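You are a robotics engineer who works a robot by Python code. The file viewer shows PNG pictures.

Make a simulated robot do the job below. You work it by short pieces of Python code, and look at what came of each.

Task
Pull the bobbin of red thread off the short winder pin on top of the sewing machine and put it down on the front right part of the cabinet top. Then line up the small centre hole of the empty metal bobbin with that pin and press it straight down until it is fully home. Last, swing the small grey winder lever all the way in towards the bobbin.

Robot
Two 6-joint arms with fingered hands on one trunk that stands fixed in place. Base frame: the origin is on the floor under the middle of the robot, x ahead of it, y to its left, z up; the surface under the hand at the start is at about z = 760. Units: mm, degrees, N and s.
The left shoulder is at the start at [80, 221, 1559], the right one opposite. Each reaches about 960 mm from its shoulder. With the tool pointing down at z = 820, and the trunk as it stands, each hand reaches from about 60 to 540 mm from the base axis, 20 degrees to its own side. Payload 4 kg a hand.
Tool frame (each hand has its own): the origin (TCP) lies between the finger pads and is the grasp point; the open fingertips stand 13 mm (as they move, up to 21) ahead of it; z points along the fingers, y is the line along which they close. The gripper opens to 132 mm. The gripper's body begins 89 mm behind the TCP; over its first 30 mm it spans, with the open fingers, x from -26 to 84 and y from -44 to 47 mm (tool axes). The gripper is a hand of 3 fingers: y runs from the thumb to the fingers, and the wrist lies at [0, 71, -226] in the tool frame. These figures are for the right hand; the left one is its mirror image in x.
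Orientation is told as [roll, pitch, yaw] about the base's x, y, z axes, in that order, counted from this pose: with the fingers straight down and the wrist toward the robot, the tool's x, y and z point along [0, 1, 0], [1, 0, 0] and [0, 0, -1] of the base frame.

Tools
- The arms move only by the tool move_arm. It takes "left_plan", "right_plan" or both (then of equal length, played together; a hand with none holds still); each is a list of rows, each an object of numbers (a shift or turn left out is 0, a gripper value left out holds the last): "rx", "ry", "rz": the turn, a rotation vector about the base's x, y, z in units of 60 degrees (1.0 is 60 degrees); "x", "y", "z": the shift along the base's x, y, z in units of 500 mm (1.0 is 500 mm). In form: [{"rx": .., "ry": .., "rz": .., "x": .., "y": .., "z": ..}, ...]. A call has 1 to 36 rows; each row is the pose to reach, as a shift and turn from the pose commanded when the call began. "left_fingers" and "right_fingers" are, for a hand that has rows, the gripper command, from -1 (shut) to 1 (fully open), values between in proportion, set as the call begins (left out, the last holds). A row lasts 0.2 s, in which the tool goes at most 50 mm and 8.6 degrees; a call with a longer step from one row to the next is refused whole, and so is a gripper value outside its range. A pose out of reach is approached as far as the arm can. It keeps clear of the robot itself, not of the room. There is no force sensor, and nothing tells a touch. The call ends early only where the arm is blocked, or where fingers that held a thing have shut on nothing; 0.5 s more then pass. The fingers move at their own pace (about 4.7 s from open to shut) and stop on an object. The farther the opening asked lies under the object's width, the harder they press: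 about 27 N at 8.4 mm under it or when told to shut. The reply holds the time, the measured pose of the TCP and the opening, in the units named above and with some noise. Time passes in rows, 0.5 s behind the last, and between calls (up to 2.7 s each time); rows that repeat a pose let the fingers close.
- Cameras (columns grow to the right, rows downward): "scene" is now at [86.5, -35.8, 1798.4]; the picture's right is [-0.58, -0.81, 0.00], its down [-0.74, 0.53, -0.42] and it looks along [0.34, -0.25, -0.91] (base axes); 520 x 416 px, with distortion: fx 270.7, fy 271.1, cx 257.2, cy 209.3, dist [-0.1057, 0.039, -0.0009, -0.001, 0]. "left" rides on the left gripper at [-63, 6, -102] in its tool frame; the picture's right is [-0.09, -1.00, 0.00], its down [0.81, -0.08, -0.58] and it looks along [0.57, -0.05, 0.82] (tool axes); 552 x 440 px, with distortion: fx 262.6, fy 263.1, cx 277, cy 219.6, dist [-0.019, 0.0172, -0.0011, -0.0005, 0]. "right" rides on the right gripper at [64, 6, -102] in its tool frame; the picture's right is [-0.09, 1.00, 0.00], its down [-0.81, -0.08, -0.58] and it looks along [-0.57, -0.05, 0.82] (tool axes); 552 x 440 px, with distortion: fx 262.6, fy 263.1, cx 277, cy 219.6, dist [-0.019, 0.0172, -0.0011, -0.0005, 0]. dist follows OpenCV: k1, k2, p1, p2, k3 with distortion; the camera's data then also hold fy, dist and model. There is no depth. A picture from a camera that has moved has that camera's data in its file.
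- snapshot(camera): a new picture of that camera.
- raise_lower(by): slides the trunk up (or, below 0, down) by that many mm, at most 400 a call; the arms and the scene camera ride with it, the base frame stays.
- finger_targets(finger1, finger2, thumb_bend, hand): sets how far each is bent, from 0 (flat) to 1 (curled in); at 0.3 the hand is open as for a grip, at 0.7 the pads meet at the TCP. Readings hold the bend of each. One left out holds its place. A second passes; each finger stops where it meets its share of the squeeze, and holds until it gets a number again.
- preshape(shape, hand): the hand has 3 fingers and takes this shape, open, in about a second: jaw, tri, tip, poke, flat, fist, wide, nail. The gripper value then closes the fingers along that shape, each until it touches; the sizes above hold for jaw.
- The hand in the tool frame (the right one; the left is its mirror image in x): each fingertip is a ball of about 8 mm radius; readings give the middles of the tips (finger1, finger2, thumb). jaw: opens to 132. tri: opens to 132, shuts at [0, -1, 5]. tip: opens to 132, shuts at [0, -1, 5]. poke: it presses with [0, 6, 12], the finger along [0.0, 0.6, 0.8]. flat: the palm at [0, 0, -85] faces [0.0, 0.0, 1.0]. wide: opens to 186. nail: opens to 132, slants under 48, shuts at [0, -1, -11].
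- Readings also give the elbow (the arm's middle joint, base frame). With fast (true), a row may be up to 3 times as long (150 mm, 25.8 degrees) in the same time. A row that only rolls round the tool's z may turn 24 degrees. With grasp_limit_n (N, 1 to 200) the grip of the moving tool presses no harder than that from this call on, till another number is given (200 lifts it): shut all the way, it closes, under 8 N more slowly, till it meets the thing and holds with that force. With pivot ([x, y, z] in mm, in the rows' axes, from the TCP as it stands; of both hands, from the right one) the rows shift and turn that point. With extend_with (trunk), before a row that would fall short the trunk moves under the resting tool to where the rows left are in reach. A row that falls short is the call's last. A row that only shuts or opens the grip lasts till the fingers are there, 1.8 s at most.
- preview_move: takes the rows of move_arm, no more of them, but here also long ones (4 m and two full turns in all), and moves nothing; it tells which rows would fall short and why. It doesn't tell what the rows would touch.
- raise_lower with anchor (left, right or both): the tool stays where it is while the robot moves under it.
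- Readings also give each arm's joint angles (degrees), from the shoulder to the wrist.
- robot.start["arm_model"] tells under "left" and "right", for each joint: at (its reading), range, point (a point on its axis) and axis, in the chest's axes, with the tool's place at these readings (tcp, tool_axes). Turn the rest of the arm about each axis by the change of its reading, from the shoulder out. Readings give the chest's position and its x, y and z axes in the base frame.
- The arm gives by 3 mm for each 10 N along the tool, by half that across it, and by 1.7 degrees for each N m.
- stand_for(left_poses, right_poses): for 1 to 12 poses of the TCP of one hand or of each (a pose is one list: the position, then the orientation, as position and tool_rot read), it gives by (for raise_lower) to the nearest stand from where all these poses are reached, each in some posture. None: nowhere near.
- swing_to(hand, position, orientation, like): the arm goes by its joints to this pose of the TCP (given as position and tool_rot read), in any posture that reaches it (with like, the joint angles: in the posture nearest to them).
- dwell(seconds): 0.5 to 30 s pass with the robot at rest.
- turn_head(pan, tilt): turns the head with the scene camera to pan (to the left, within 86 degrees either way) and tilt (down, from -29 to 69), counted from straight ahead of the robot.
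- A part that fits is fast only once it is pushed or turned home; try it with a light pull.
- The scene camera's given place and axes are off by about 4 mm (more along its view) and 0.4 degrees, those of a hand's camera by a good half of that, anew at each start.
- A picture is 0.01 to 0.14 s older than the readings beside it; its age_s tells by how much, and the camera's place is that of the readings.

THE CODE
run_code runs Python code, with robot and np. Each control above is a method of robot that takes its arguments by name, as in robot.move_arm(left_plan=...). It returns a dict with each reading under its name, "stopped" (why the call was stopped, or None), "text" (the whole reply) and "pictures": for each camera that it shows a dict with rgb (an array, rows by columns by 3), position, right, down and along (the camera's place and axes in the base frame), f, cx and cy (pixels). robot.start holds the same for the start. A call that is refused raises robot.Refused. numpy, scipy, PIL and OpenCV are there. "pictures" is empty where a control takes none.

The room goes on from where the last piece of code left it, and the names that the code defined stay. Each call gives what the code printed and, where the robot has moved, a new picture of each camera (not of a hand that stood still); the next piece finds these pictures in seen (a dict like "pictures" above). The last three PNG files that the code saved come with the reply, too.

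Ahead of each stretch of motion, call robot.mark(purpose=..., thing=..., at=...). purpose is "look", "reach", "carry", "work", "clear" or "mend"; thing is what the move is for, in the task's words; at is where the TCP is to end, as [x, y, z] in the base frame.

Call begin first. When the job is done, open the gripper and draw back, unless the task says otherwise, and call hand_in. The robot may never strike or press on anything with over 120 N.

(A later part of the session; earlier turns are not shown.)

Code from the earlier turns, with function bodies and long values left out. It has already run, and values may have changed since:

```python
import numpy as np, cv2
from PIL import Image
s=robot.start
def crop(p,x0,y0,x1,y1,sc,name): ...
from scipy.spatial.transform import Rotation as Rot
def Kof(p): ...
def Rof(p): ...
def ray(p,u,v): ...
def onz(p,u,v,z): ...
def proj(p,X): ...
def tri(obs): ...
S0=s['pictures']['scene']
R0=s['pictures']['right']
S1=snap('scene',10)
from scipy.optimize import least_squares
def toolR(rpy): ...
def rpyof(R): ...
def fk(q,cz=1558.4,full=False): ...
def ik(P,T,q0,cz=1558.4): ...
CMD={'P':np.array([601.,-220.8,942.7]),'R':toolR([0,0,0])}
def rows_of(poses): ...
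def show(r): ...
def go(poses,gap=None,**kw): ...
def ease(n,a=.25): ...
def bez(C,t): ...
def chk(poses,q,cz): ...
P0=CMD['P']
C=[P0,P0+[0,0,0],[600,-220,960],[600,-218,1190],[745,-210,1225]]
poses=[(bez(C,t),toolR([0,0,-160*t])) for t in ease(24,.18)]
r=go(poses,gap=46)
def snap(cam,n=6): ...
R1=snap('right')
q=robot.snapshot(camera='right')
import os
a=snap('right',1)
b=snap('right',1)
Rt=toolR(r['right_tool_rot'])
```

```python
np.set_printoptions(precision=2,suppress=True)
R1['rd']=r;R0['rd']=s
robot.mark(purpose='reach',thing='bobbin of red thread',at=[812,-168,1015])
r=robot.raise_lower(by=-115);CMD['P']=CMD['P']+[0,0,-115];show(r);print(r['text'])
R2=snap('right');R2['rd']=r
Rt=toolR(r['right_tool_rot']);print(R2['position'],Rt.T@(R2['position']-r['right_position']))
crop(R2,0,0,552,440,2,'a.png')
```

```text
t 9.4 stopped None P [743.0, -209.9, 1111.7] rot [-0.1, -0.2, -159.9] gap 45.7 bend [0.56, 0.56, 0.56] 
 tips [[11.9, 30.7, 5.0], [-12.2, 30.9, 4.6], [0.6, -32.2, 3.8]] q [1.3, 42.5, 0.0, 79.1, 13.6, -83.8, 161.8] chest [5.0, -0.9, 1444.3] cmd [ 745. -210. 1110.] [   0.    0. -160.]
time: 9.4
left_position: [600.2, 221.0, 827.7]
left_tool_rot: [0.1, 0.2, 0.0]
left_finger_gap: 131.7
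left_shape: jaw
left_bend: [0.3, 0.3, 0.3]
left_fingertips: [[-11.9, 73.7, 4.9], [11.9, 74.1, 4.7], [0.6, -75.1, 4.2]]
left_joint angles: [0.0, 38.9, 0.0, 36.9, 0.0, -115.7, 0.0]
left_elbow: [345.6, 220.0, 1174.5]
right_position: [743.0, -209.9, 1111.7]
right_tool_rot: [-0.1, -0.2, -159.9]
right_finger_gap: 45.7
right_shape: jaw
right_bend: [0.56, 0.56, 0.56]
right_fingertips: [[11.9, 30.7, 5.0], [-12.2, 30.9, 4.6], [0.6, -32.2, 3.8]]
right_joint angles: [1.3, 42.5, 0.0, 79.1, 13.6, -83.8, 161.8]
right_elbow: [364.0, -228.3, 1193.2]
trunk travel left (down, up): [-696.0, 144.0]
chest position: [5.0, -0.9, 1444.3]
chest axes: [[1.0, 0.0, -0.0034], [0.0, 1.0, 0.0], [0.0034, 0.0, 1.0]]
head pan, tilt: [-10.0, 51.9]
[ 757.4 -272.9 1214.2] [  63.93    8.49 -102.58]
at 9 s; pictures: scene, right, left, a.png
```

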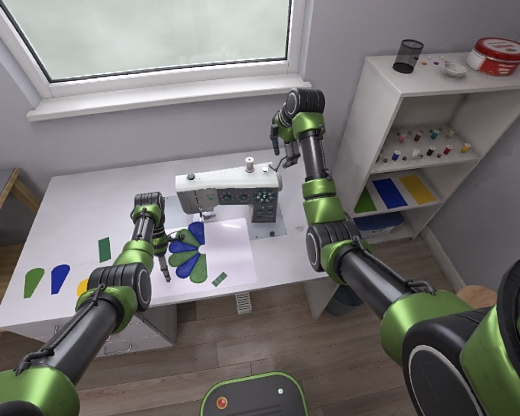

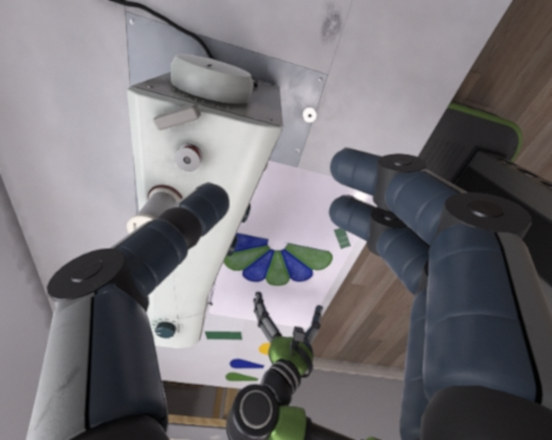

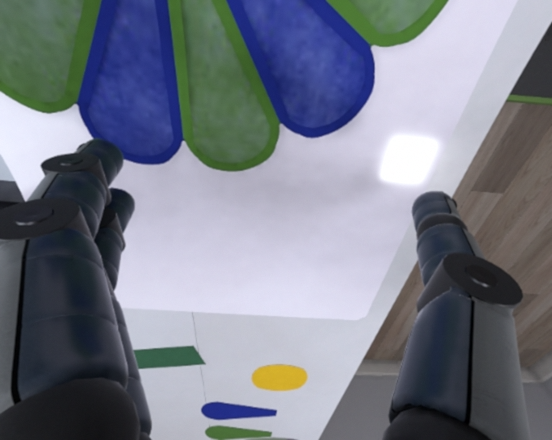

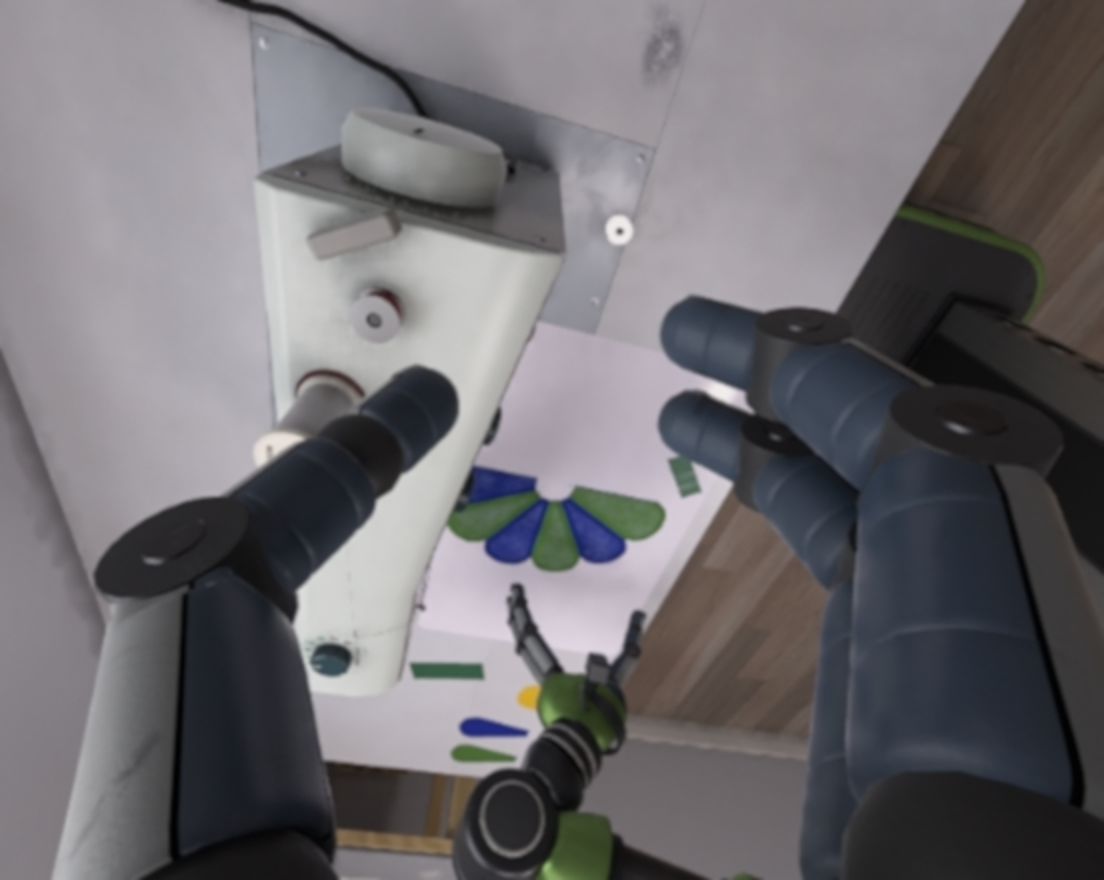

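```python
from PIL import ImageDraw
def zoom(p,x0,y0,x1,y1,sc,name=None,pts=(),lines=(),gain=None,step=10):
    a=p['rgbf'] if 'rgbf' in p else p['rgb'].astype(float)
    a=a[y0:y1,x0:x1].astype(np.float32)
    if gain: 
        l,h=np.percentile(a,[.5,99.7]); a=(a-l)/(h-l); a=255*np.clip(a,0,1)**gain
    a=cv2.resize(a,None,fx=sc,fy=sc,interpolation=cv2.INTER_CUBIC)
    im=Image.fromarray(np.clip(a,0,255).astype(np.uint8));d=ImageDraw.Draw(im)
    T=lambda u,v:((u-x0+.5)*sc,(v-y0+.5)*sc)
    for u in range(-(-x0//step)*step,x1,step): X=T(u,0)[0];d.line([X,0,X,8],fill=(255,255,0));d.text((X+2,8),str(u),fill=(255,255,0))
    for v in range(-(-y0//step)*step,y1,step): Y=T(0,v)[1];d.line([0,Y,8,Y],fill=(255,255,0));d.text((10,Y-5),str(v),fill=(255,255,0))
    for u,v in pts: X,Y=T(u,v);d.line([X-4,Y,X+4,Y],fill=(255,0,0));d.line([X,Y-4,X,Y+4],fill=(255,0,0))
    for L in lines:
        for u,v in L: X,Y=T(u,v);d.ellipse([X-1,Y-1,X+1,Y+1],fill=(0,255,0))
    if name: im.save(name)
    return im
# nominal camera in the tool frame
Rc0=Rot.from_matrix(np.mean([Rof(p)@toolR(p['rd']['right_tool_rot']) for p in(R0,R1,R2)],0)).as_matrix()
def camtool(t=(63.7,6,-102.3),rv=(0,0,0)):
    R=Rot.from_rotvec(rv,degrees=True).as_matrix()@Rc0
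    p={k:R2[k] for k in('f','fy','cx','cy','dist')};p.update(position=np.array(t,float),right=R[0],down=R[1],along=R[2]);return p
CT=camtool()
def sph(p,c,rad,n=40):
    c=np.array(c,float);d=c-p['position'];L=np.linalg.norm(d);d/=L;a=np.cross(d,p['down']);a/=np.linalg.norm(a);b=np.cross(d,a)
    th=np.linspace(0,2*np.pi,n,endpoint=False)
    return proj(p,c-d*rad*rad/L+rad*np.sqrt(1-(rad/L)**2)*(np.outer(np.cos(th),a)+np.outer(np.sin(th),b)))
zoom(R2,170,130,390,250,5,'a.png',lines=[sph(CT,c,8) for c in r['right_fingertips']])
zoom(R2,120,55,230,185,8,'b.png')
zoom(R1,165,45,245,135,11,'c.png')
```

```text
at 9 s; pictures: a.png, b.png, c.png
```

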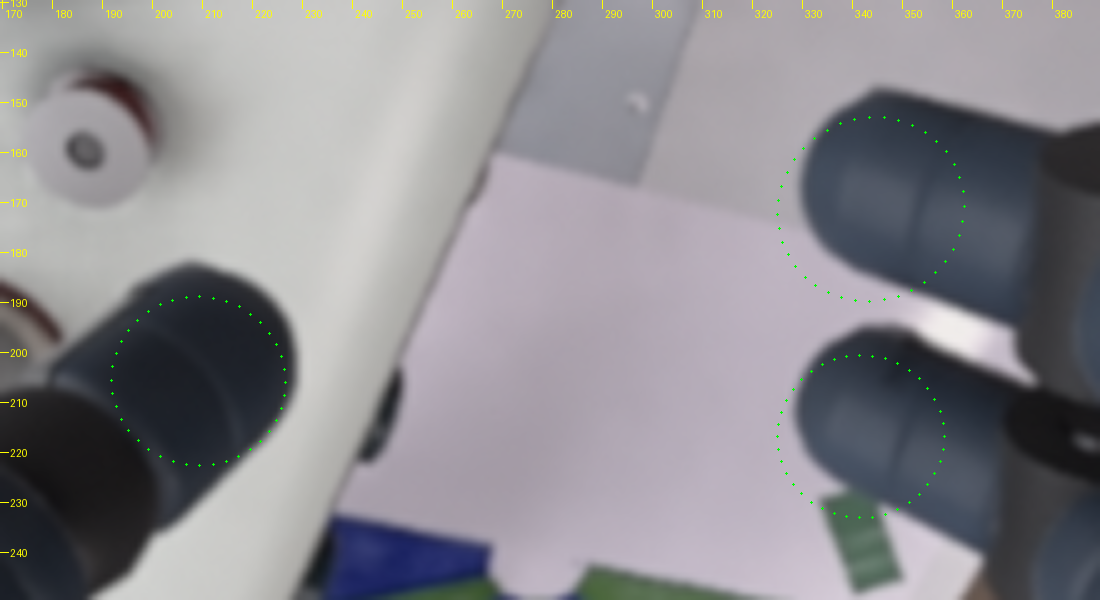

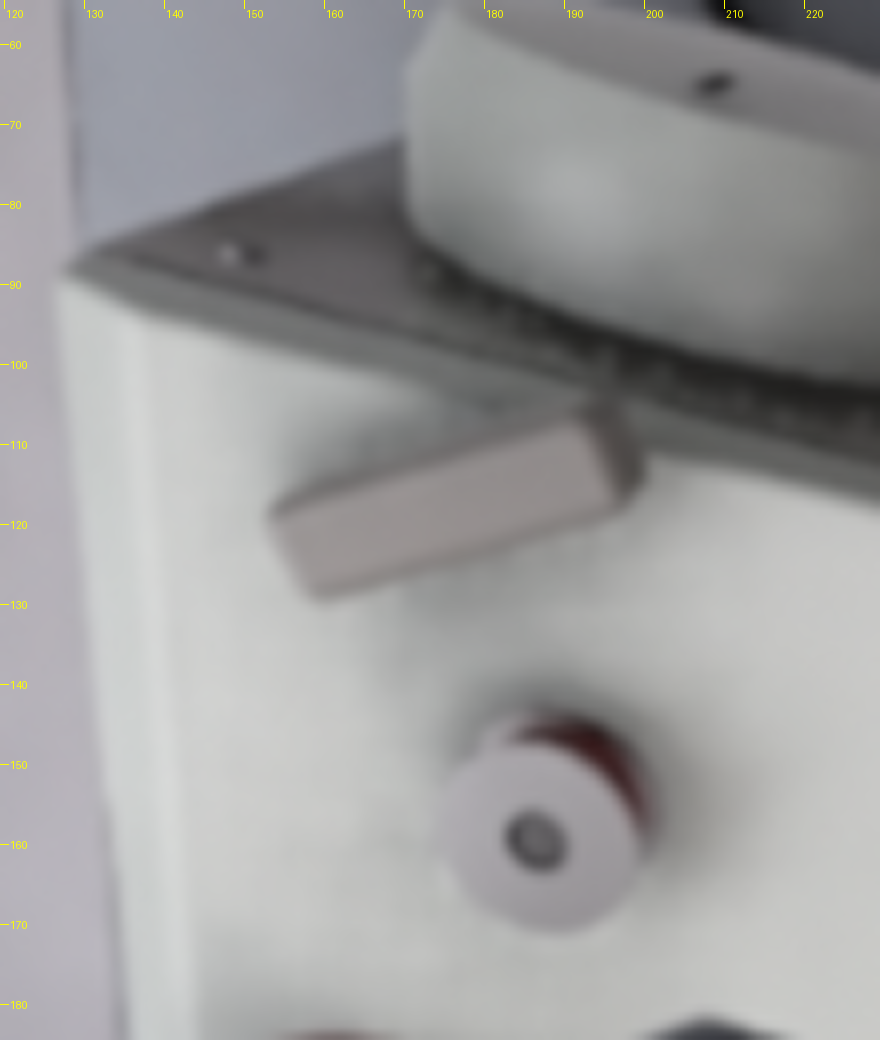

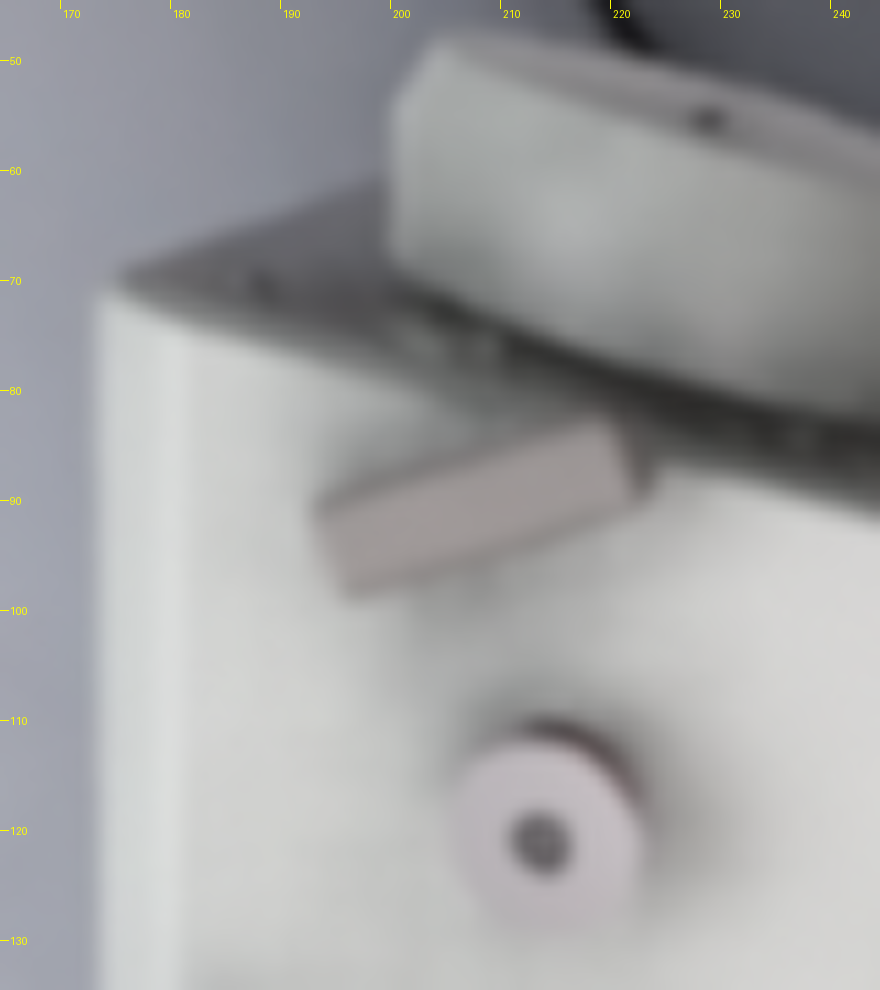

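```python
def blob(p,u,v,rad=3,dark=True):
    g=(p['rgbf'] if 'rgbf' in p else p['rgb'].astype(float)).mean(2)
    for it in range(8):
        R=int(rad+3);x0,y0=int(round(u))-R,int(round(v))-R
        a=g[y0:y0+2*R+1,x0:x0+2*R+1];yy,xx=np.mgrid[y0:y0+2*R+1,x0:x0+2*R+1]
        d=np.hypot(xx-u,yy-v);bg=np.median(a[(d>rad-.5)&(d<rad+1)])
        w=np.clip((bg-a) if dark else (a-bg),0,None)*np.clip(rad+.5-d,0,1);w=np.clip(w-.25*w.max(),0,.45*w.max())
        u,v=(w*xx).sum()/w.sum(),(w*yy).sum()/w.sum()
    return np.array([u,v])
print(blob(R0,363.3,50,7),blob(R1,303.3,100,3.5),blob(R2,309.3,115,4),blob(R1,213.7,121.3,5),blob(R2,186.5,159.5,7),blob(R1,229,55.5,2.5),blob(R2,209,65,3))
def side(ims,name):
    W=sum(i.width for i in ims);H=max(i.height for i in ims);o=Image.new('RGB',(W,H));x=0
    for i in ims:o.paste(i,(x,0));x+=i.width
    o.save(name)
side([zoom(R0,335,30,385,195,6,gain=1),zoom(R1,280,5,340,155,6,gain=1),zoom(R2,285,5,345,175,6,gain=1)],'a.png')
side([zoom(R1,150,5,180,35,10,gain=1),zoom(R2,115,5,145,35,10,gain=1),zoom(R1,175,255,205,285,10,gain=1),zoom(R2,150,315,180,345,10,gain=1)],'b.png')
```

```text
[363.37  50.29] [303.43 100.12] [309.43 115.23] [213.7  121.25] [186.54 159.87] [228.98  55.57] [208.86  65.23]
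at 9 s; pictures: a.png, b.png
```

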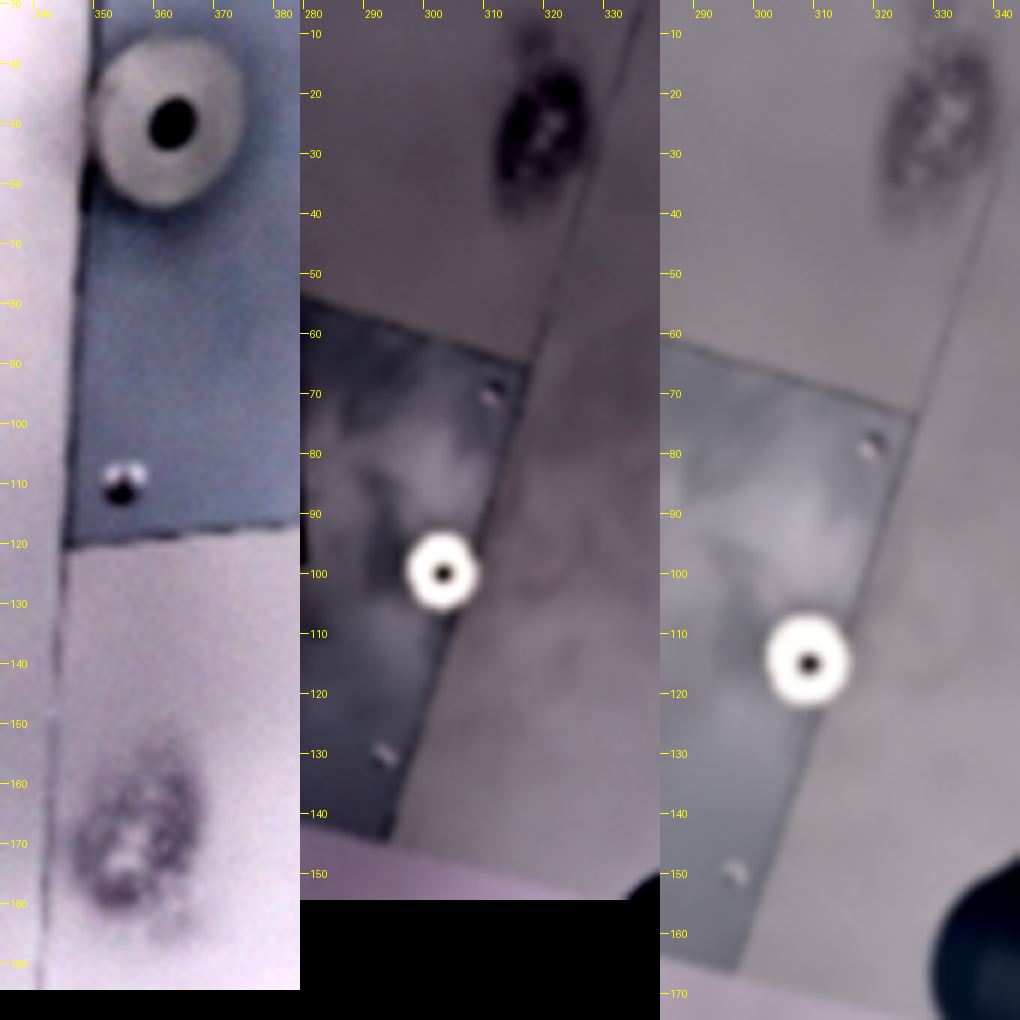

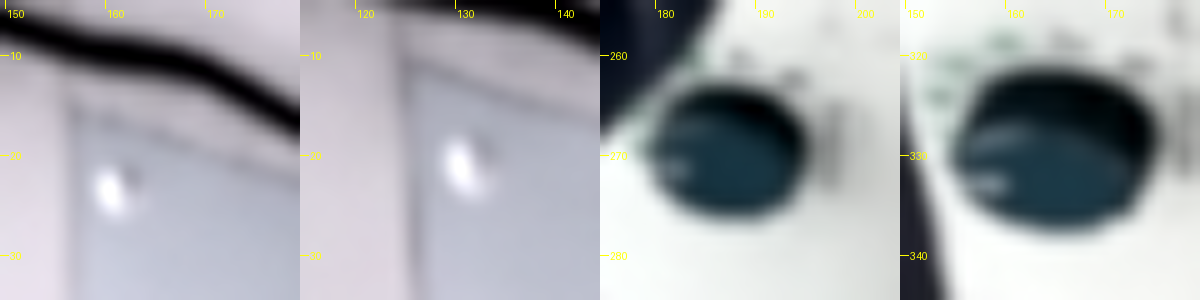

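```python
T0=np.array([63.7,6,-102.3])
def posep(p,cmd=None):
    # averaged hand pose from reading and camera pose
    Rr=toolR(p['rd']['right_tool_rot']);Rk=Rot.from_matrix(Rof(p).T@Rc0).as_matrix()
    R=Rot.from_matrix([Rr,Rk]).mean().as_matrix()
    Ps=[np.array(p['rd']['right_position']),p['position']-R@T0]
    if cmd is not None: Ps.append(np.array(cmd,float))
    return np.mean(Ps,0),R
VIEWS={'0':(R0,[600,-221,942.5]),'1':(R1,[745,-210,1225]),'2':(R2,[745,-210,1110])}
OBS={'metal':{'0':(362.5,49.9,.4),'1':(303.3,99.7,.3),'2':(309.2,114.5,.3)},
 'screw':{'0':(355.1,110.1,.5),'1':(311.9,69.7,.5),'2':(320.2,78.4,.5)},
 'screw2':{'1':(294,130,.5),'2':(297.3,149.7,.5)},
 'bedc':{'0':(345.4,120.9,.5),'1':(318,65.7,.6),'2':(327.5,74.2,.6)},
 'bedc2':{'1':(156.3,15,.6),'2':(124.8,10.7,.6)},
 'screw3':{'1':(161.5,23.3,.5),'2':(131.7,20.7,.5)},
 'stain':{'0':(355,173.5,1),'1':(321.5,24,1),'2':(333,22,1)},
 'red':{'1':(213.7,121.25,.3),'2':(186.54,159.87,.3)},
 'wheel':{'1':(228.98,55.57,.4),'2':(208.86,65.23,.4)},
 'knob':{'1':(182,271.3,.5),'2':(158.3,332.8,.5)},
 'lA':{'1':(192.7,91,.6),'2':(153,119.3,.6)},'lB':{'1':(196.2,99.4,.6),'2':(158.7,130.4,.6)},
 'lC':{'1':(222,90.7,.6),'2':(196.3,118.5,.6)},'lD':{'1':(219.5,82.3,.6),'2':(191.7,106.8,.6)}}
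TIPS=[([12,31,4.8],(346.8,167),1.5),([-12,31,4.8],(345,212.3),1.5),([0,-32,4],(210.5,201.5),1.5)]
SAMEZ=[['bedc','bedc2','stain'],['screw','screw2','screw3'],['lA','lB','lC','lD']]
def camworld(ct,P,R):
    p=dict(ct);Rw=Rof(ct)@R.T;p.update(position=P+R@ct['position'],right=Rw[0],down=Rw[1],along=Rw[2]);return p
def BA(verbose=True):
    global CT,PT,CW,HP
    vs=list(VIEWS);pri={k:posep(*VIEWS[k]) for k in vs};ns=list(OBS)
    X0=[tri([(VIEWS[k][0],*o[:2]) for k,o in OBS[n].items()])[0] for n in ns]
    def unpack(x):
        ct=camtool(T0+x[:3],x[3:6]);hp={k:(pri[k][0]+x[6+6*i:9+6*i],Rot.from_rotvec(x[9+6*i:12+6*i],degrees=True).as_matrix()@pri[k][1]) for i,k in enumerate(vs)}
        return ct,hp,{k:camworld(ct,*hp[k]) for k in vs},dict(zip(ns,x[6+6*len(vs):].reshape(-1,3)))
    def f(x):
        ct,hp,cw,pt=unpack(x);res=[x[:3]/2,x[3:6]/.25]
        for i in range(len(vs)): res+= [x[6+6*i:9+6*i]/.8,x[9+6*i:12+6*i]/.12]
        for k in vs:
            nn=[n for n in ns if k in OBS[n]];o=np.array([OBS[n][k] for n in nn])
            res.append(((proj(cw[k],[pt[n] for n in nn])-o[:,:2])/o[:,2:]).ravel())
        for c,uv,sg in TIPS: res.append((proj(ct,c)[0]-uv)/sg)
        for g in SAMEZ: z=np.array([pt[n][2] for n in g]);res.append((z-z.mean())/.4)
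        res.append([(pt['bedc'][2]-760)/4,(pt['screw'][2]-pt['bedc'][2]-.7)/.7,(pt['metal'][2]-pt['bedc'][2]-12)/2])
        return np.concatenate(res)
    o=least_squares(f,np.r_[np.zeros(6+6*len(vs)),np.ravel(X0)],loss='soft_l1',f_scale=2)
    CT,HP,CW,PT=unpack(o.x);sd=np.sqrt(np.diag(np.linalg.inv(o.jac.T@o.jac)))
    print('cost',o.cost,len(o.fun)-len(o.x),'mount',o.x[:6],sd[:6])
    if verbose:
        for k in vs: print(k,HP[k][0],rpyof(HP[k][1]),'cmd',VIEWS[k][1])
        for i,n in enumerate(ns): print(n,PT[n],sd[6+6*len(vs)+3*i:][:3],'maxres',max(np.abs(proj(CW[k],PT[n])[0]-ob[:2]).max() for k,ob in OBS[n].items()).round(2))
BA()
def circ(c,rad,n=48,ax=None):
    th=np.linspace(0,2*np.pi,n,endpoint=False);v=np.c_[np.cos(th),np.sin(th),0*th]*rad
    if ax is not None: v=v@ax.T
    return np.array(c)+v
side([zoom(R2,165,135,210,180,12,gain=1,lines=[proj(CW['2'],circ(PT['red'],10.25)),proj(CW['2'],circ(PT['red']-[0,0,11.7],10.25)),proj(CW['2'],circ(PT['red'],3.05,20))]),
 zoom(R0,340,28,385,73,12,gain=1,lines=[proj(CW['0'],circ(PT['metal'],10.25)),proj(CW['0'],circ(PT['metal']-[0,0,11.7],10.25)),proj(CW['0'],circ(PT['metal'],3.05,20))])],'a.png')
```

```text
cost 5.890038156534338 41 mount [-2.25 -0.91  0.89  0.27 -0.   -0.06] [0.86 0.59 1.05 0.17 0.18 0.21]
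0 [ 600.38 -221.26  942.46] [-0.07  0.11 -0.01] cmd [600, -221, 942.5]
1 [ 743.2  -209.5  1226.27] [  -0.15   -0.22 -159.89] cmd [745, -210, 1225]
2 [ 742.8  -209.86 1111.47] [  -0.13   -0.2  -159.92] cmd [745, -210, 1110]
metal [ 679.76 -178.73  767.81] [0.85 0.78 3.16] maxres 0.16
screw [ 679.21 -231.5   758.91] [0.86 0.85 2.97] maxres 0.29
screw2 [ 679.34 -114.8   758.91] [1.2  1.2  3.02] maxres 0.12
bedc [ 670.03 -240.97  758.28] [0.85 0.91 2.93] maxres 0.66
bedc2 [ 963.33 -240.53  758.29] [2.47 1.63 2.97] maxres 0.17
screw3 [ 954.75 -231.64  758.91] [2.4  1.57 3.02] maxres 0.14
stain [ 685.14 -302.28  758.31] [1.18 1.27 2.96] maxres 0.88
red [ 809.31 -168.03 1007.41] [1.14 1.78 4.08] maxres 0.01
wheel [ 808.92 -233.3   954.82] [ 2.    1.52 10.67] maxres 0.13
knob [ 832.21   99.   1007.65] [1.98 5.32 3.96] maxres 0.16
lA [ 835.67 -194.79 1007.94] [1.68 1.63 4.64] maxres 0.12
lB [ 831.4  -187.24 1007.94] [1.61 1.75 4.64] maxres 0.15
lC [ 804.18 -203.5  1007.93] [1.17 1.45 4.65] maxres 0.12
lD [ 808.09 -211.06 1007.94] [1.23 1.34 4.65] maxres 0.01
at 9 s; pictures: a.png
```

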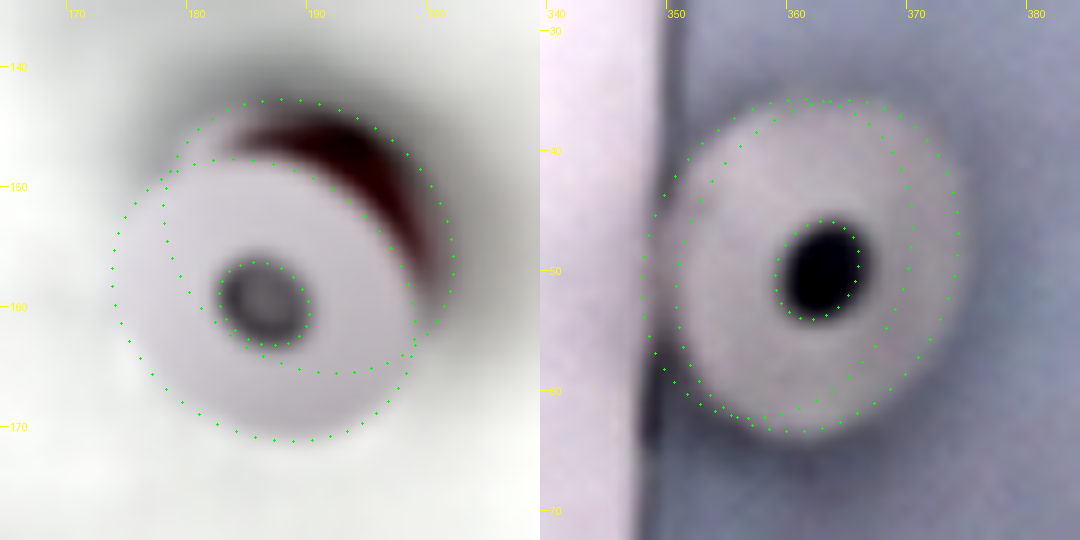

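```python
RG=toolR([0,0,-160])
def path(C,n,R1_=None,a=.3):
    Ra=CMD['R'];Rb=Ra if R1_ is None else R1_;rv=Rot.from_matrix(Rb@Ra.T).as_rotvec()
    C=[CMD['P']]+list(C);ts=np.linspace(0,1,300);Ps=np.array([bez(C,t) for t in ts]);L=np.r_[0,np.cumsum(np.linalg.norm(np.diff(Ps,axis=0),axis=1))]+ts*1e-6
    return [(bez(C,np.interp(e*L[-1],L,ts)),Rot.from_rotvec(rv*e).as_matrix()@Ra) for e in ease(n,a)]
robot.mark(purpose='reach',thing='bobbin of red thread',at=[811,-167.5,1009])
r=go(path([[812.8,-167.4,1095],[812.8,-167.4,1038]],8))
R3=snap('right',8);R3['rd']=r;VIEWS['3']=(R3,CMD['P']-[1.8,0,-1.2])
for k in '12': VIEWS[k]=(VIEWS[k][0],np.array(VIEWS[k][1])-[1.8,0,-1.2])
c3=camworld(CT,*posep(*VIEWS['3']))
zoom(R3,150,0,450,270,4,'a.png',pts=proj(c3,list(PT.values())),step=20)
print({n:proj(c3,PT[n])[0].round(1).tolist() for n in PT})
```

```text
t 11.3 stopped None P [812.0, -166.8, 1039.0] rot [-0.1, -0.3, -159.9] gap 45.7 bend [0.56, 0.56, 0.56] 
 tips [[11.9, 30.7, 5.0], [-12.2, 30.9, 4.6], [0.6, -32.2, 3.8]] q [-2.6, 51.9, 0.0, 48.8, 12.6, -62.6, 160.5] chest [5.5, -0.1, 1443.7] cmd [ 812.8 -167.4 1038. ] [   0.    0. -160.]
{'metal': [373.0, 109.7], 'screw': [390.3, 65.4], 'screw2': [352.2, 151.6], 'bedc': [400.5, 59.0], 'bedc2': [157.1, -22.7], 'screw3': [165.2, -9.1], 'stain': [417.5, -8.7], 'red': [282.0, 170.0], 'wheel': [310.8, 29.6], 'knob': [198.3, 381.0], 'lA': [243.5, 107.2], 'lB': [249.2, 125.2], 'lC': [312.1, 106.3], 'lD': [309.5, 86.9]}
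at 11 s; pictures: scene, right, a.png
```

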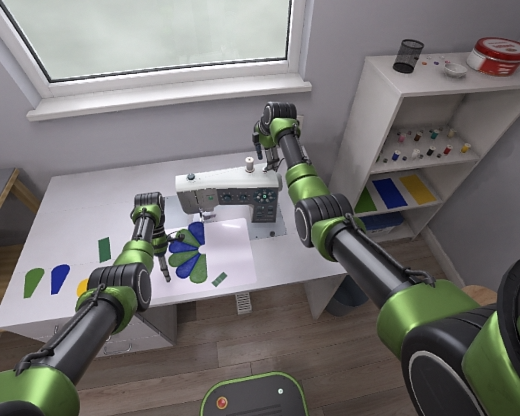

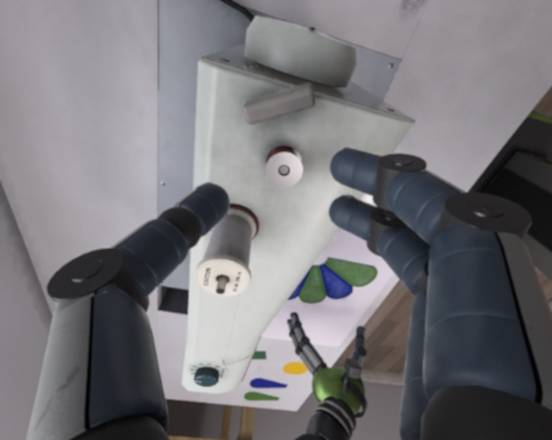

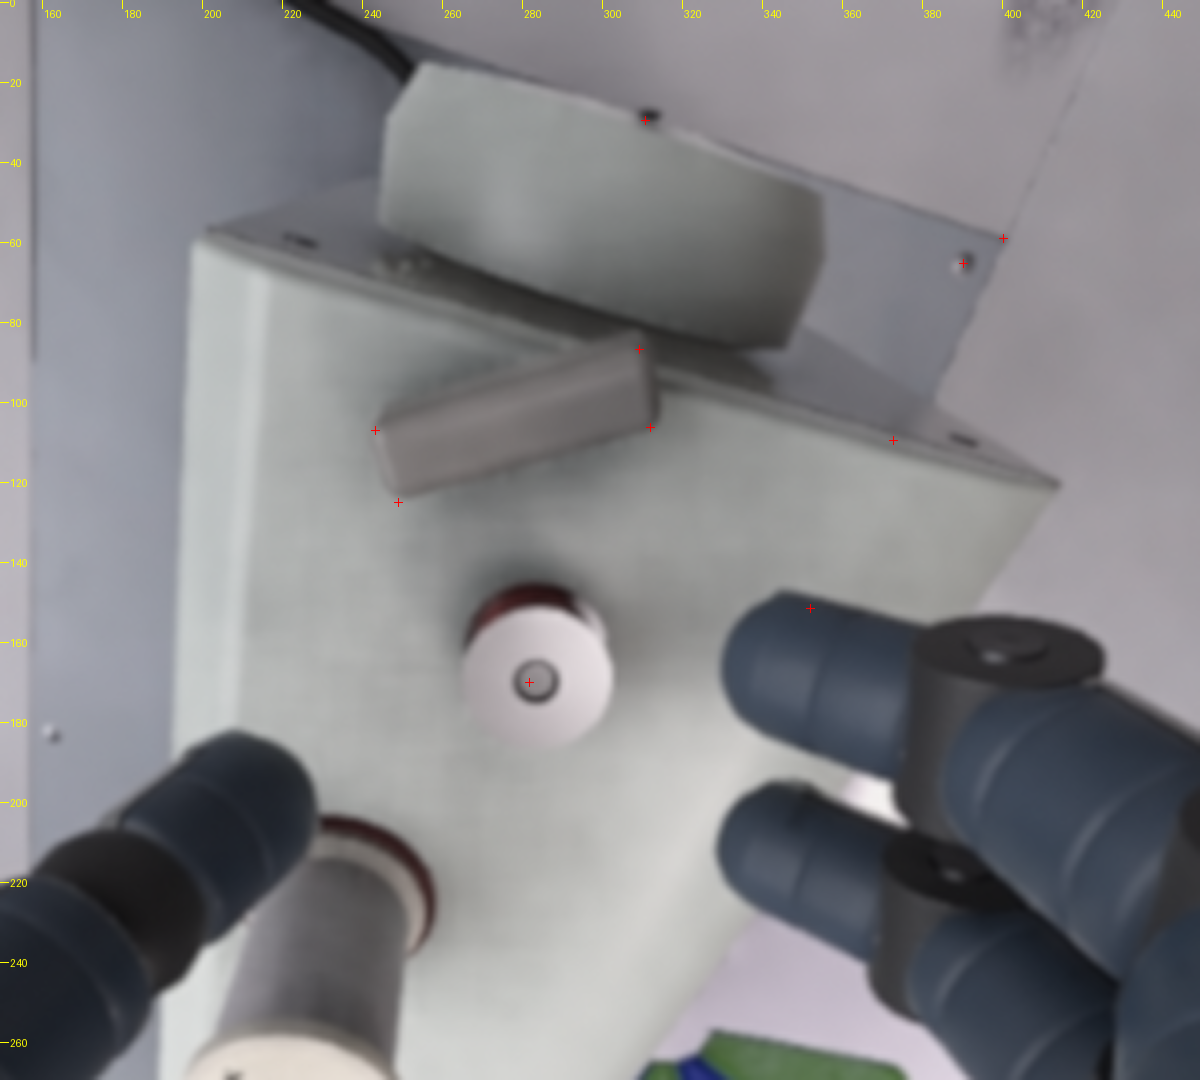

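```python
side([zoom(R3,255,135,315,195,10,gain=1),zoom(R3,235,72,325,132,10,gain=1)],'a.png')
side([zoom(R3,375,50,410,80,10,gain=1),zoom(R3,185,360,225,392,10,gain=1),zoom(R3,300,15,325,40,10,gain=1)],'b.png')
print(blob(R3,283.5,169.7,9),blob(R3,311.7,28.5,4))
```

```text
[283.23 170.68] [311.89  28.51]
at 11 s; pictures: a.png, b.png
```

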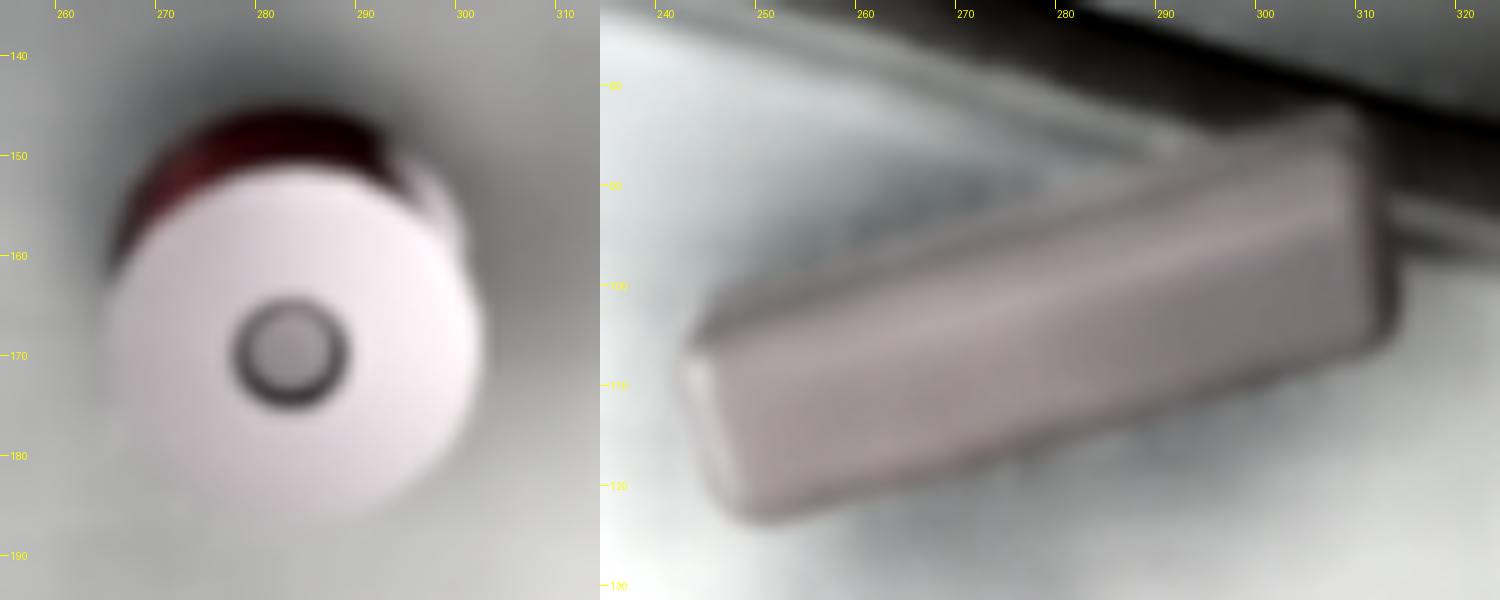

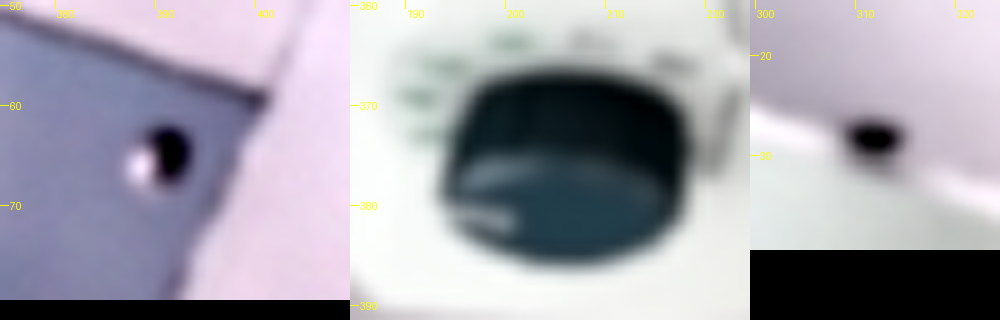

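```python
for n,o in dict(red=(283.6,169.9,.25),wheel=(311.9,28.7,.6),screw=(389.7,65.2,.5),bedc=(400.6,59.3,.5),knob=(198.2,381,.5),lA=(242.7,106.5,.8),lB=(248,125,.8),lC=(312.5,106.3,.8),lD=(309.5,86,1.2)).items(): OBS[n]['3']=o
BA()
for k in '3':
    print('red in tool',HP[k][1].T@(PT['red']-HP[k][0]))
zoom(R3,255,135,315,195,14,'a.png',gain=1,lines=[proj(CW['3'],circ(PT['red'],10.25)),proj(CW['3'],circ(PT['red']-[0,0,11.7],10.25)),proj(CW['3'],circ(PT['red'],3.2,20))])
```

```text
cost 7.688453673022268 59 mount [-2.33 -0.81  0.81  0.23  0.06 -0.06] [0.83 0.57 1.02 0.16 0.17 0.2 ]
0 [ 600.32 -221.28  942.43] [-0.07  0.11 -0.01] cmd [600, -221, 942.5]
1 [ 742.62 -209.6  1226.62] [  -0.16   -0.2  -159.9 ] cmd [ 743.2 -210.  1226.2]
2 [ 742.42 -209.91 1111.82] [  -0.13   -0.19 -159.93] cmd [ 743.2 -210.  1111.2]
3 [ 811.2  -166.81 1039.46] [  -0.11   -0.28 -159.9 ] cmd [ 811.  -167.4 1039.2]
metal [ 679.72 -178.7   767.1 ] [0.74 0.71 2.83] maxres 0.19
screw [ 679.28 -231.59  758.05] [0.74 0.75 2.57] maxres 0.36
screw2 [ 679.33 -114.66  758.05] [1.1  1.13 2.63] maxres 0.12
bedc [ 669.78 -240.96  757.61] [0.75 0.79 2.54] maxres 0.54
bedc2 [ 963.97 -240.87  757.62] [2.12 1.4  2.59] maxres 0.16
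screw3 [ 955.44 -231.93  758.05] [2.04 1.34 2.63] maxres 0.15
stain [ 685.01 -302.52  757.64] [1.12 1.17 2.59] maxres 0.82
red [ 808.67 -169.09 1009.74] [0.68 0.92 1.8 ] maxres 0.17
wheel [ 808.49 -233.7   956.8 ] [0.74 0.7  2.23] maxres 0.13
knob [ 832.3    99.3  1007.62] [1.48 3.34 2.44] maxres 0.17
lA [ 835.85 -194.72 1007.57] [0.83 0.91 1.97] maxres 0.27
lB [ 831.67 -187.   1007.54] [0.82 0.94 1.97] maxres 0.46
lC [ 803.96 -203.39 1007.65] [0.7  0.8  1.95] maxres 0.32
lD [ 808.   -211.11 1007.62] [0.73 0.8  1.96] maxres 0.27
red in tool [ 1.32  3.01 29.73]
at 11 s; pictures: a.png
```

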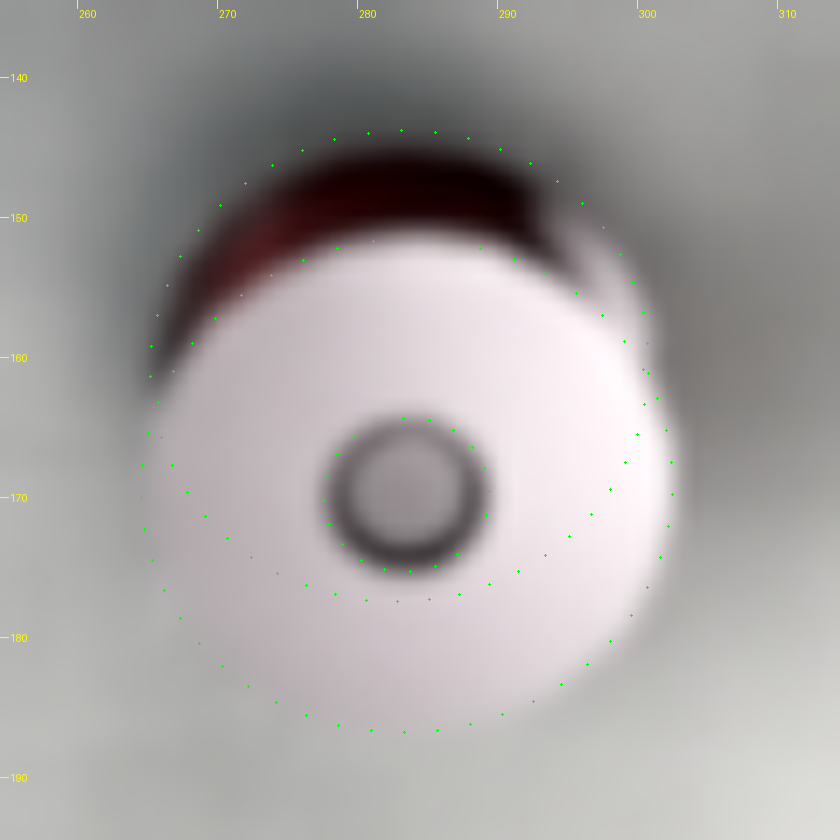

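```python
print(tri([(CW['1'],188.5,260.5),(CW['2'],166,319),(CW['3'],208.5,363.7)]),tri([(CW['1'],193.7,262.5),(CW['2'],173,321),(CW['3'],216.7,366)]))
robot.mark(purpose='reach',thing='bobbin of red thread',at=[810.5,-168.5,1011])
r=go(path([[811.9,-169.1,1030],[811.9,-169.1,1009.6]],5),gap=34)
R4=snap('right',8);R4['rd']=r;VIEWS['4']=(R4,CMD['P']-[1.8,0,-1.2])
c4=camworld(CT,*posep(*VIEWS['4']))
zoom(R4,190,60,400,270,5,'a.png',pts=proj(c4,list(PT.values())),lines=[sph(CT,c,8) for c in r['right_fingertips']])
print({n:proj(c4,PT[n])[0].round(1).tolist() for n in PT})
```

```text
(array([825.42,  81.46, 996.53]), [array([ 0.04, -0.07]), array([ 0.21, -0.02]), array([-0.31,  0.17])]) (array([816.02,  83.72, 996.76]), [array([ 0.17, -0.08]), array([0.04, 0.07]), array([-0.32,  0.08])])
t 12.9 stopped None P [810.0, -168.5, 1010.3] rot [-0.1, -0.2, -159.9] gap 33.9 bend [0.6, 0.6, 0.6] 
 tips [[11.5, 23.8, 5.2], [-11.7, 24.2, 5.3], [-1.0, -25.9, 4.1]] q [-2.4, 51.1, 0.0, 45.5, 13.2, -58.6, 159.3] chest [5.6, -0.0, 1443.7] cmd [ 811.9 -169.1 1009.6] [   0.    0. -160.]
{'metal': [378.1, 116.3], 'screw': [396.8, 69.2], 'screw2': [355.4, 160.0], 'bedc': [408.1, 62.6], 'bedc2': [144.9, -25.7], 'screw3': [154.0, -10.8], 'stain': [427.6, -10.6], 'red': [280.2, 199.7], 'wheel': [313.8, 31.7], 'knob': [189.7, 411.9], 'lA': [230.1, 127.2], 'lB': [237.4, 148.4], 'lC': [314.5, 126.4], 'lD': [311.1, 103.2]}
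at 13 s; pictures: scene, right, a.png
```

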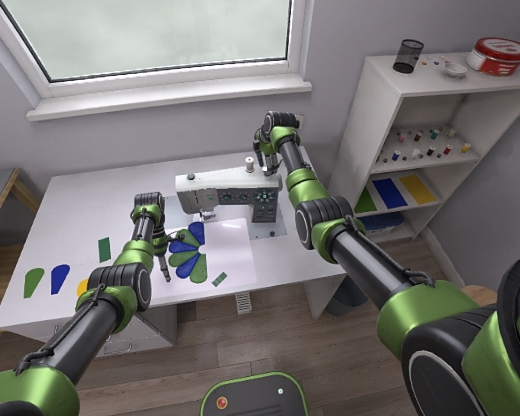

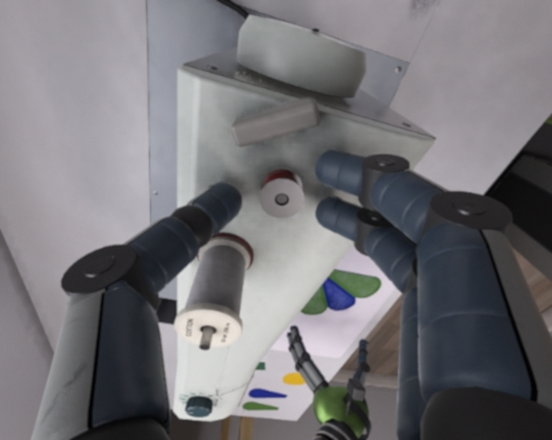

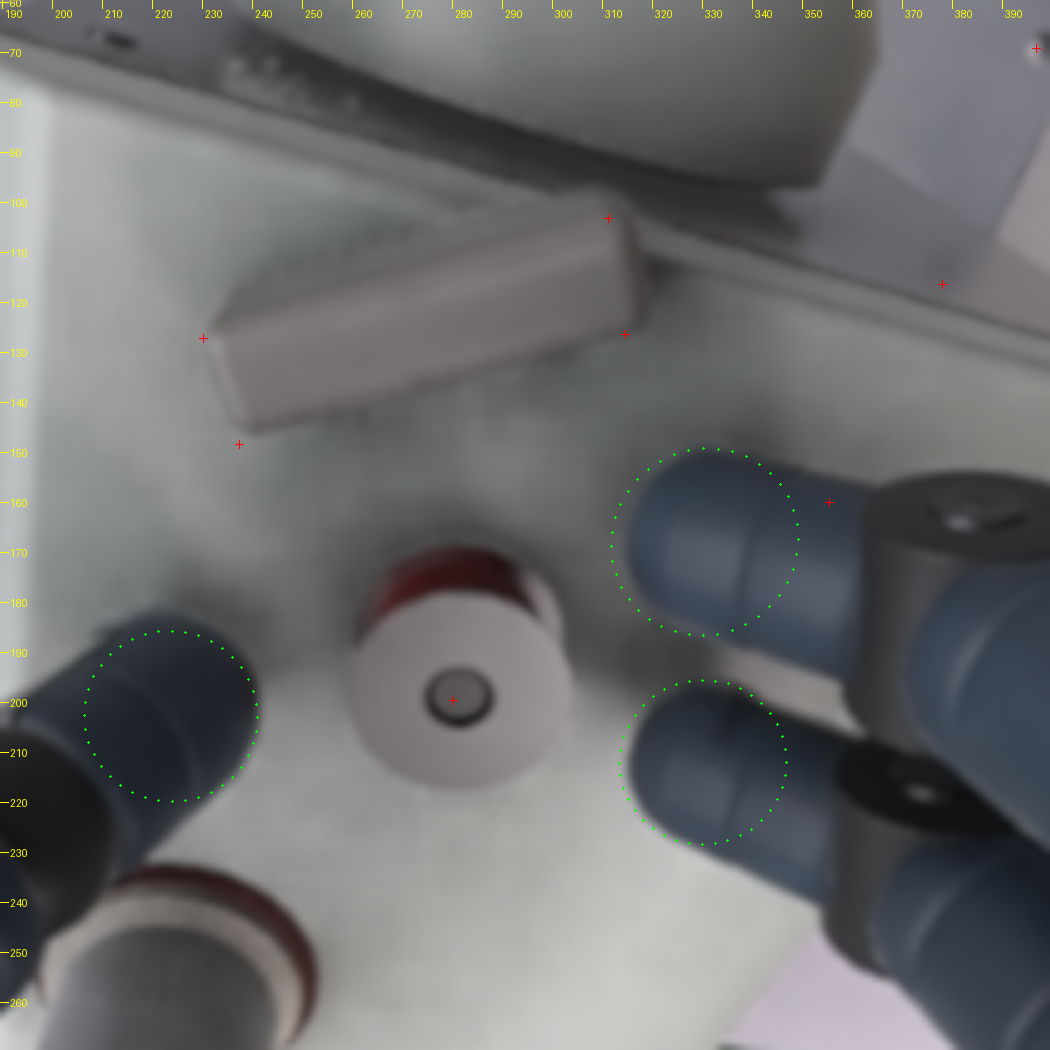

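```python
R4cmd=CMD['P'].copy()
r=go([(CMD['P'],CMD['R'])],gap=0,grasp_limit_n=18)
R5=snap('right',8);R5['rd']=r
zoom(R5,210,130,370,260,7,'a.png',lines=[sph(CT,c,8) for c in r['right_fingertips']],gain=.8)
```

```text
t 15.0 stopped None P [810.0, -168.5, 1010.3] rot [-0.1, -0.2, -159.9] gap 12.4 bend [0.69, 0.67, 0.66] 
 tips [[12.2, 11.5, 3.3], [-12.3, 13.6, 5.8], [0.0, -13.3, 3.5]] q [-2.4, 51.1, 0.0, 45.6, 13.2, -58.6, 159.4] chest [5.7, 0.1, 1443.7] cmd [ 811.9 -169.1 1009.6] [   0.    0. -160.]
at 15 s; pictures: scene, right, a.png
```

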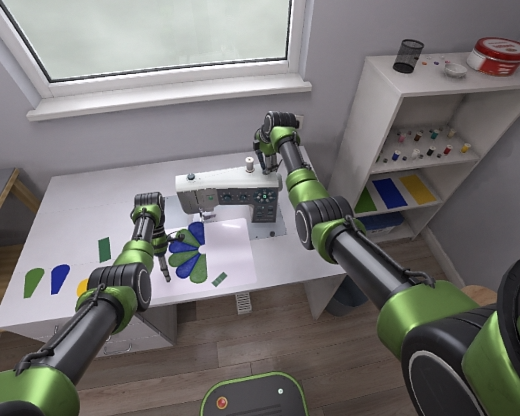

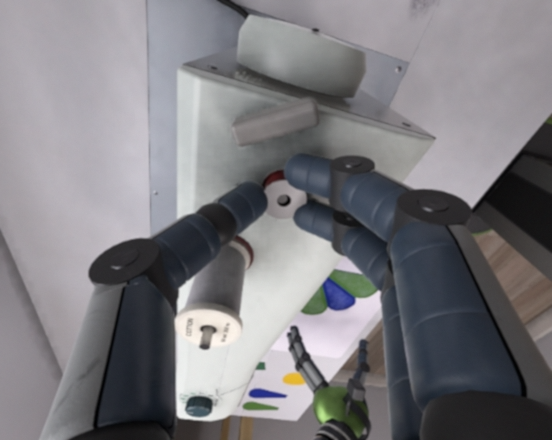

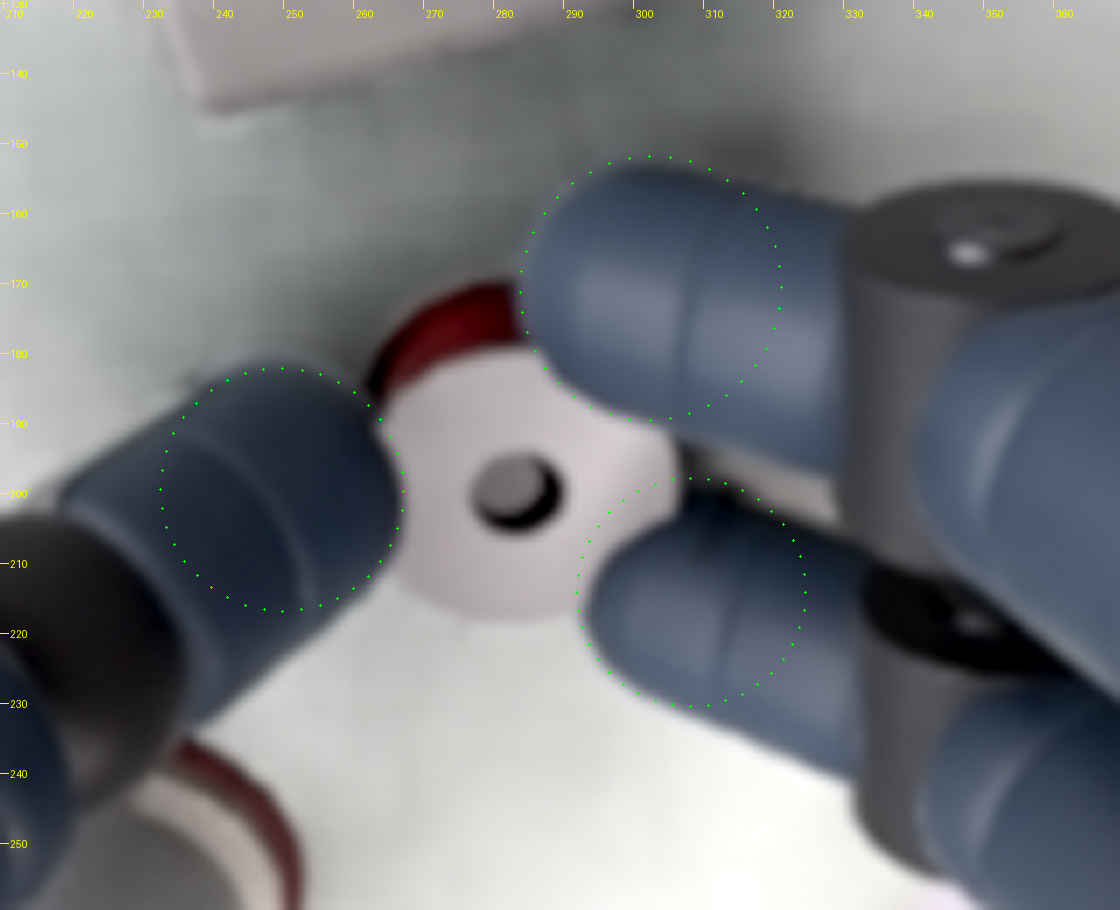

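```python
robot.mark(purpose='work',thing='bobbin of red thread',at=[810,-168.5,1040])
r=go(path([CMD['P']+[0,0,30]],8,a=.45))
R6=snap('right',8);R6['rd']=r;R6cmd=CMD['P'].copy()
zoom(R6,210,120,370,260,7,'a.png',lines=[sph(CT,c,8) for c in r['right_fingertips']],gain=.8)
```

```text
t 16.8 stopped None P [810.8, -168.3, 1040.1] rot [-0.1, -0.2, -159.9] gap 12.3 bend [0.68, 0.67, 0.66] 
 tips [[13.0, 10.6, 4.7], [-12.3, 13.6, 5.8], [0.0, -13.3, 3.5]] q [-2.4, 51.7, 0.0, 49.4, 12.6, -62.9, 160.5] chest [5.6, -0.0, 1443.7] cmd [ 811.9 -169.1 1039.6] [   0.    0. -160.]
at 17 s; pictures: scene, right, a.png
```

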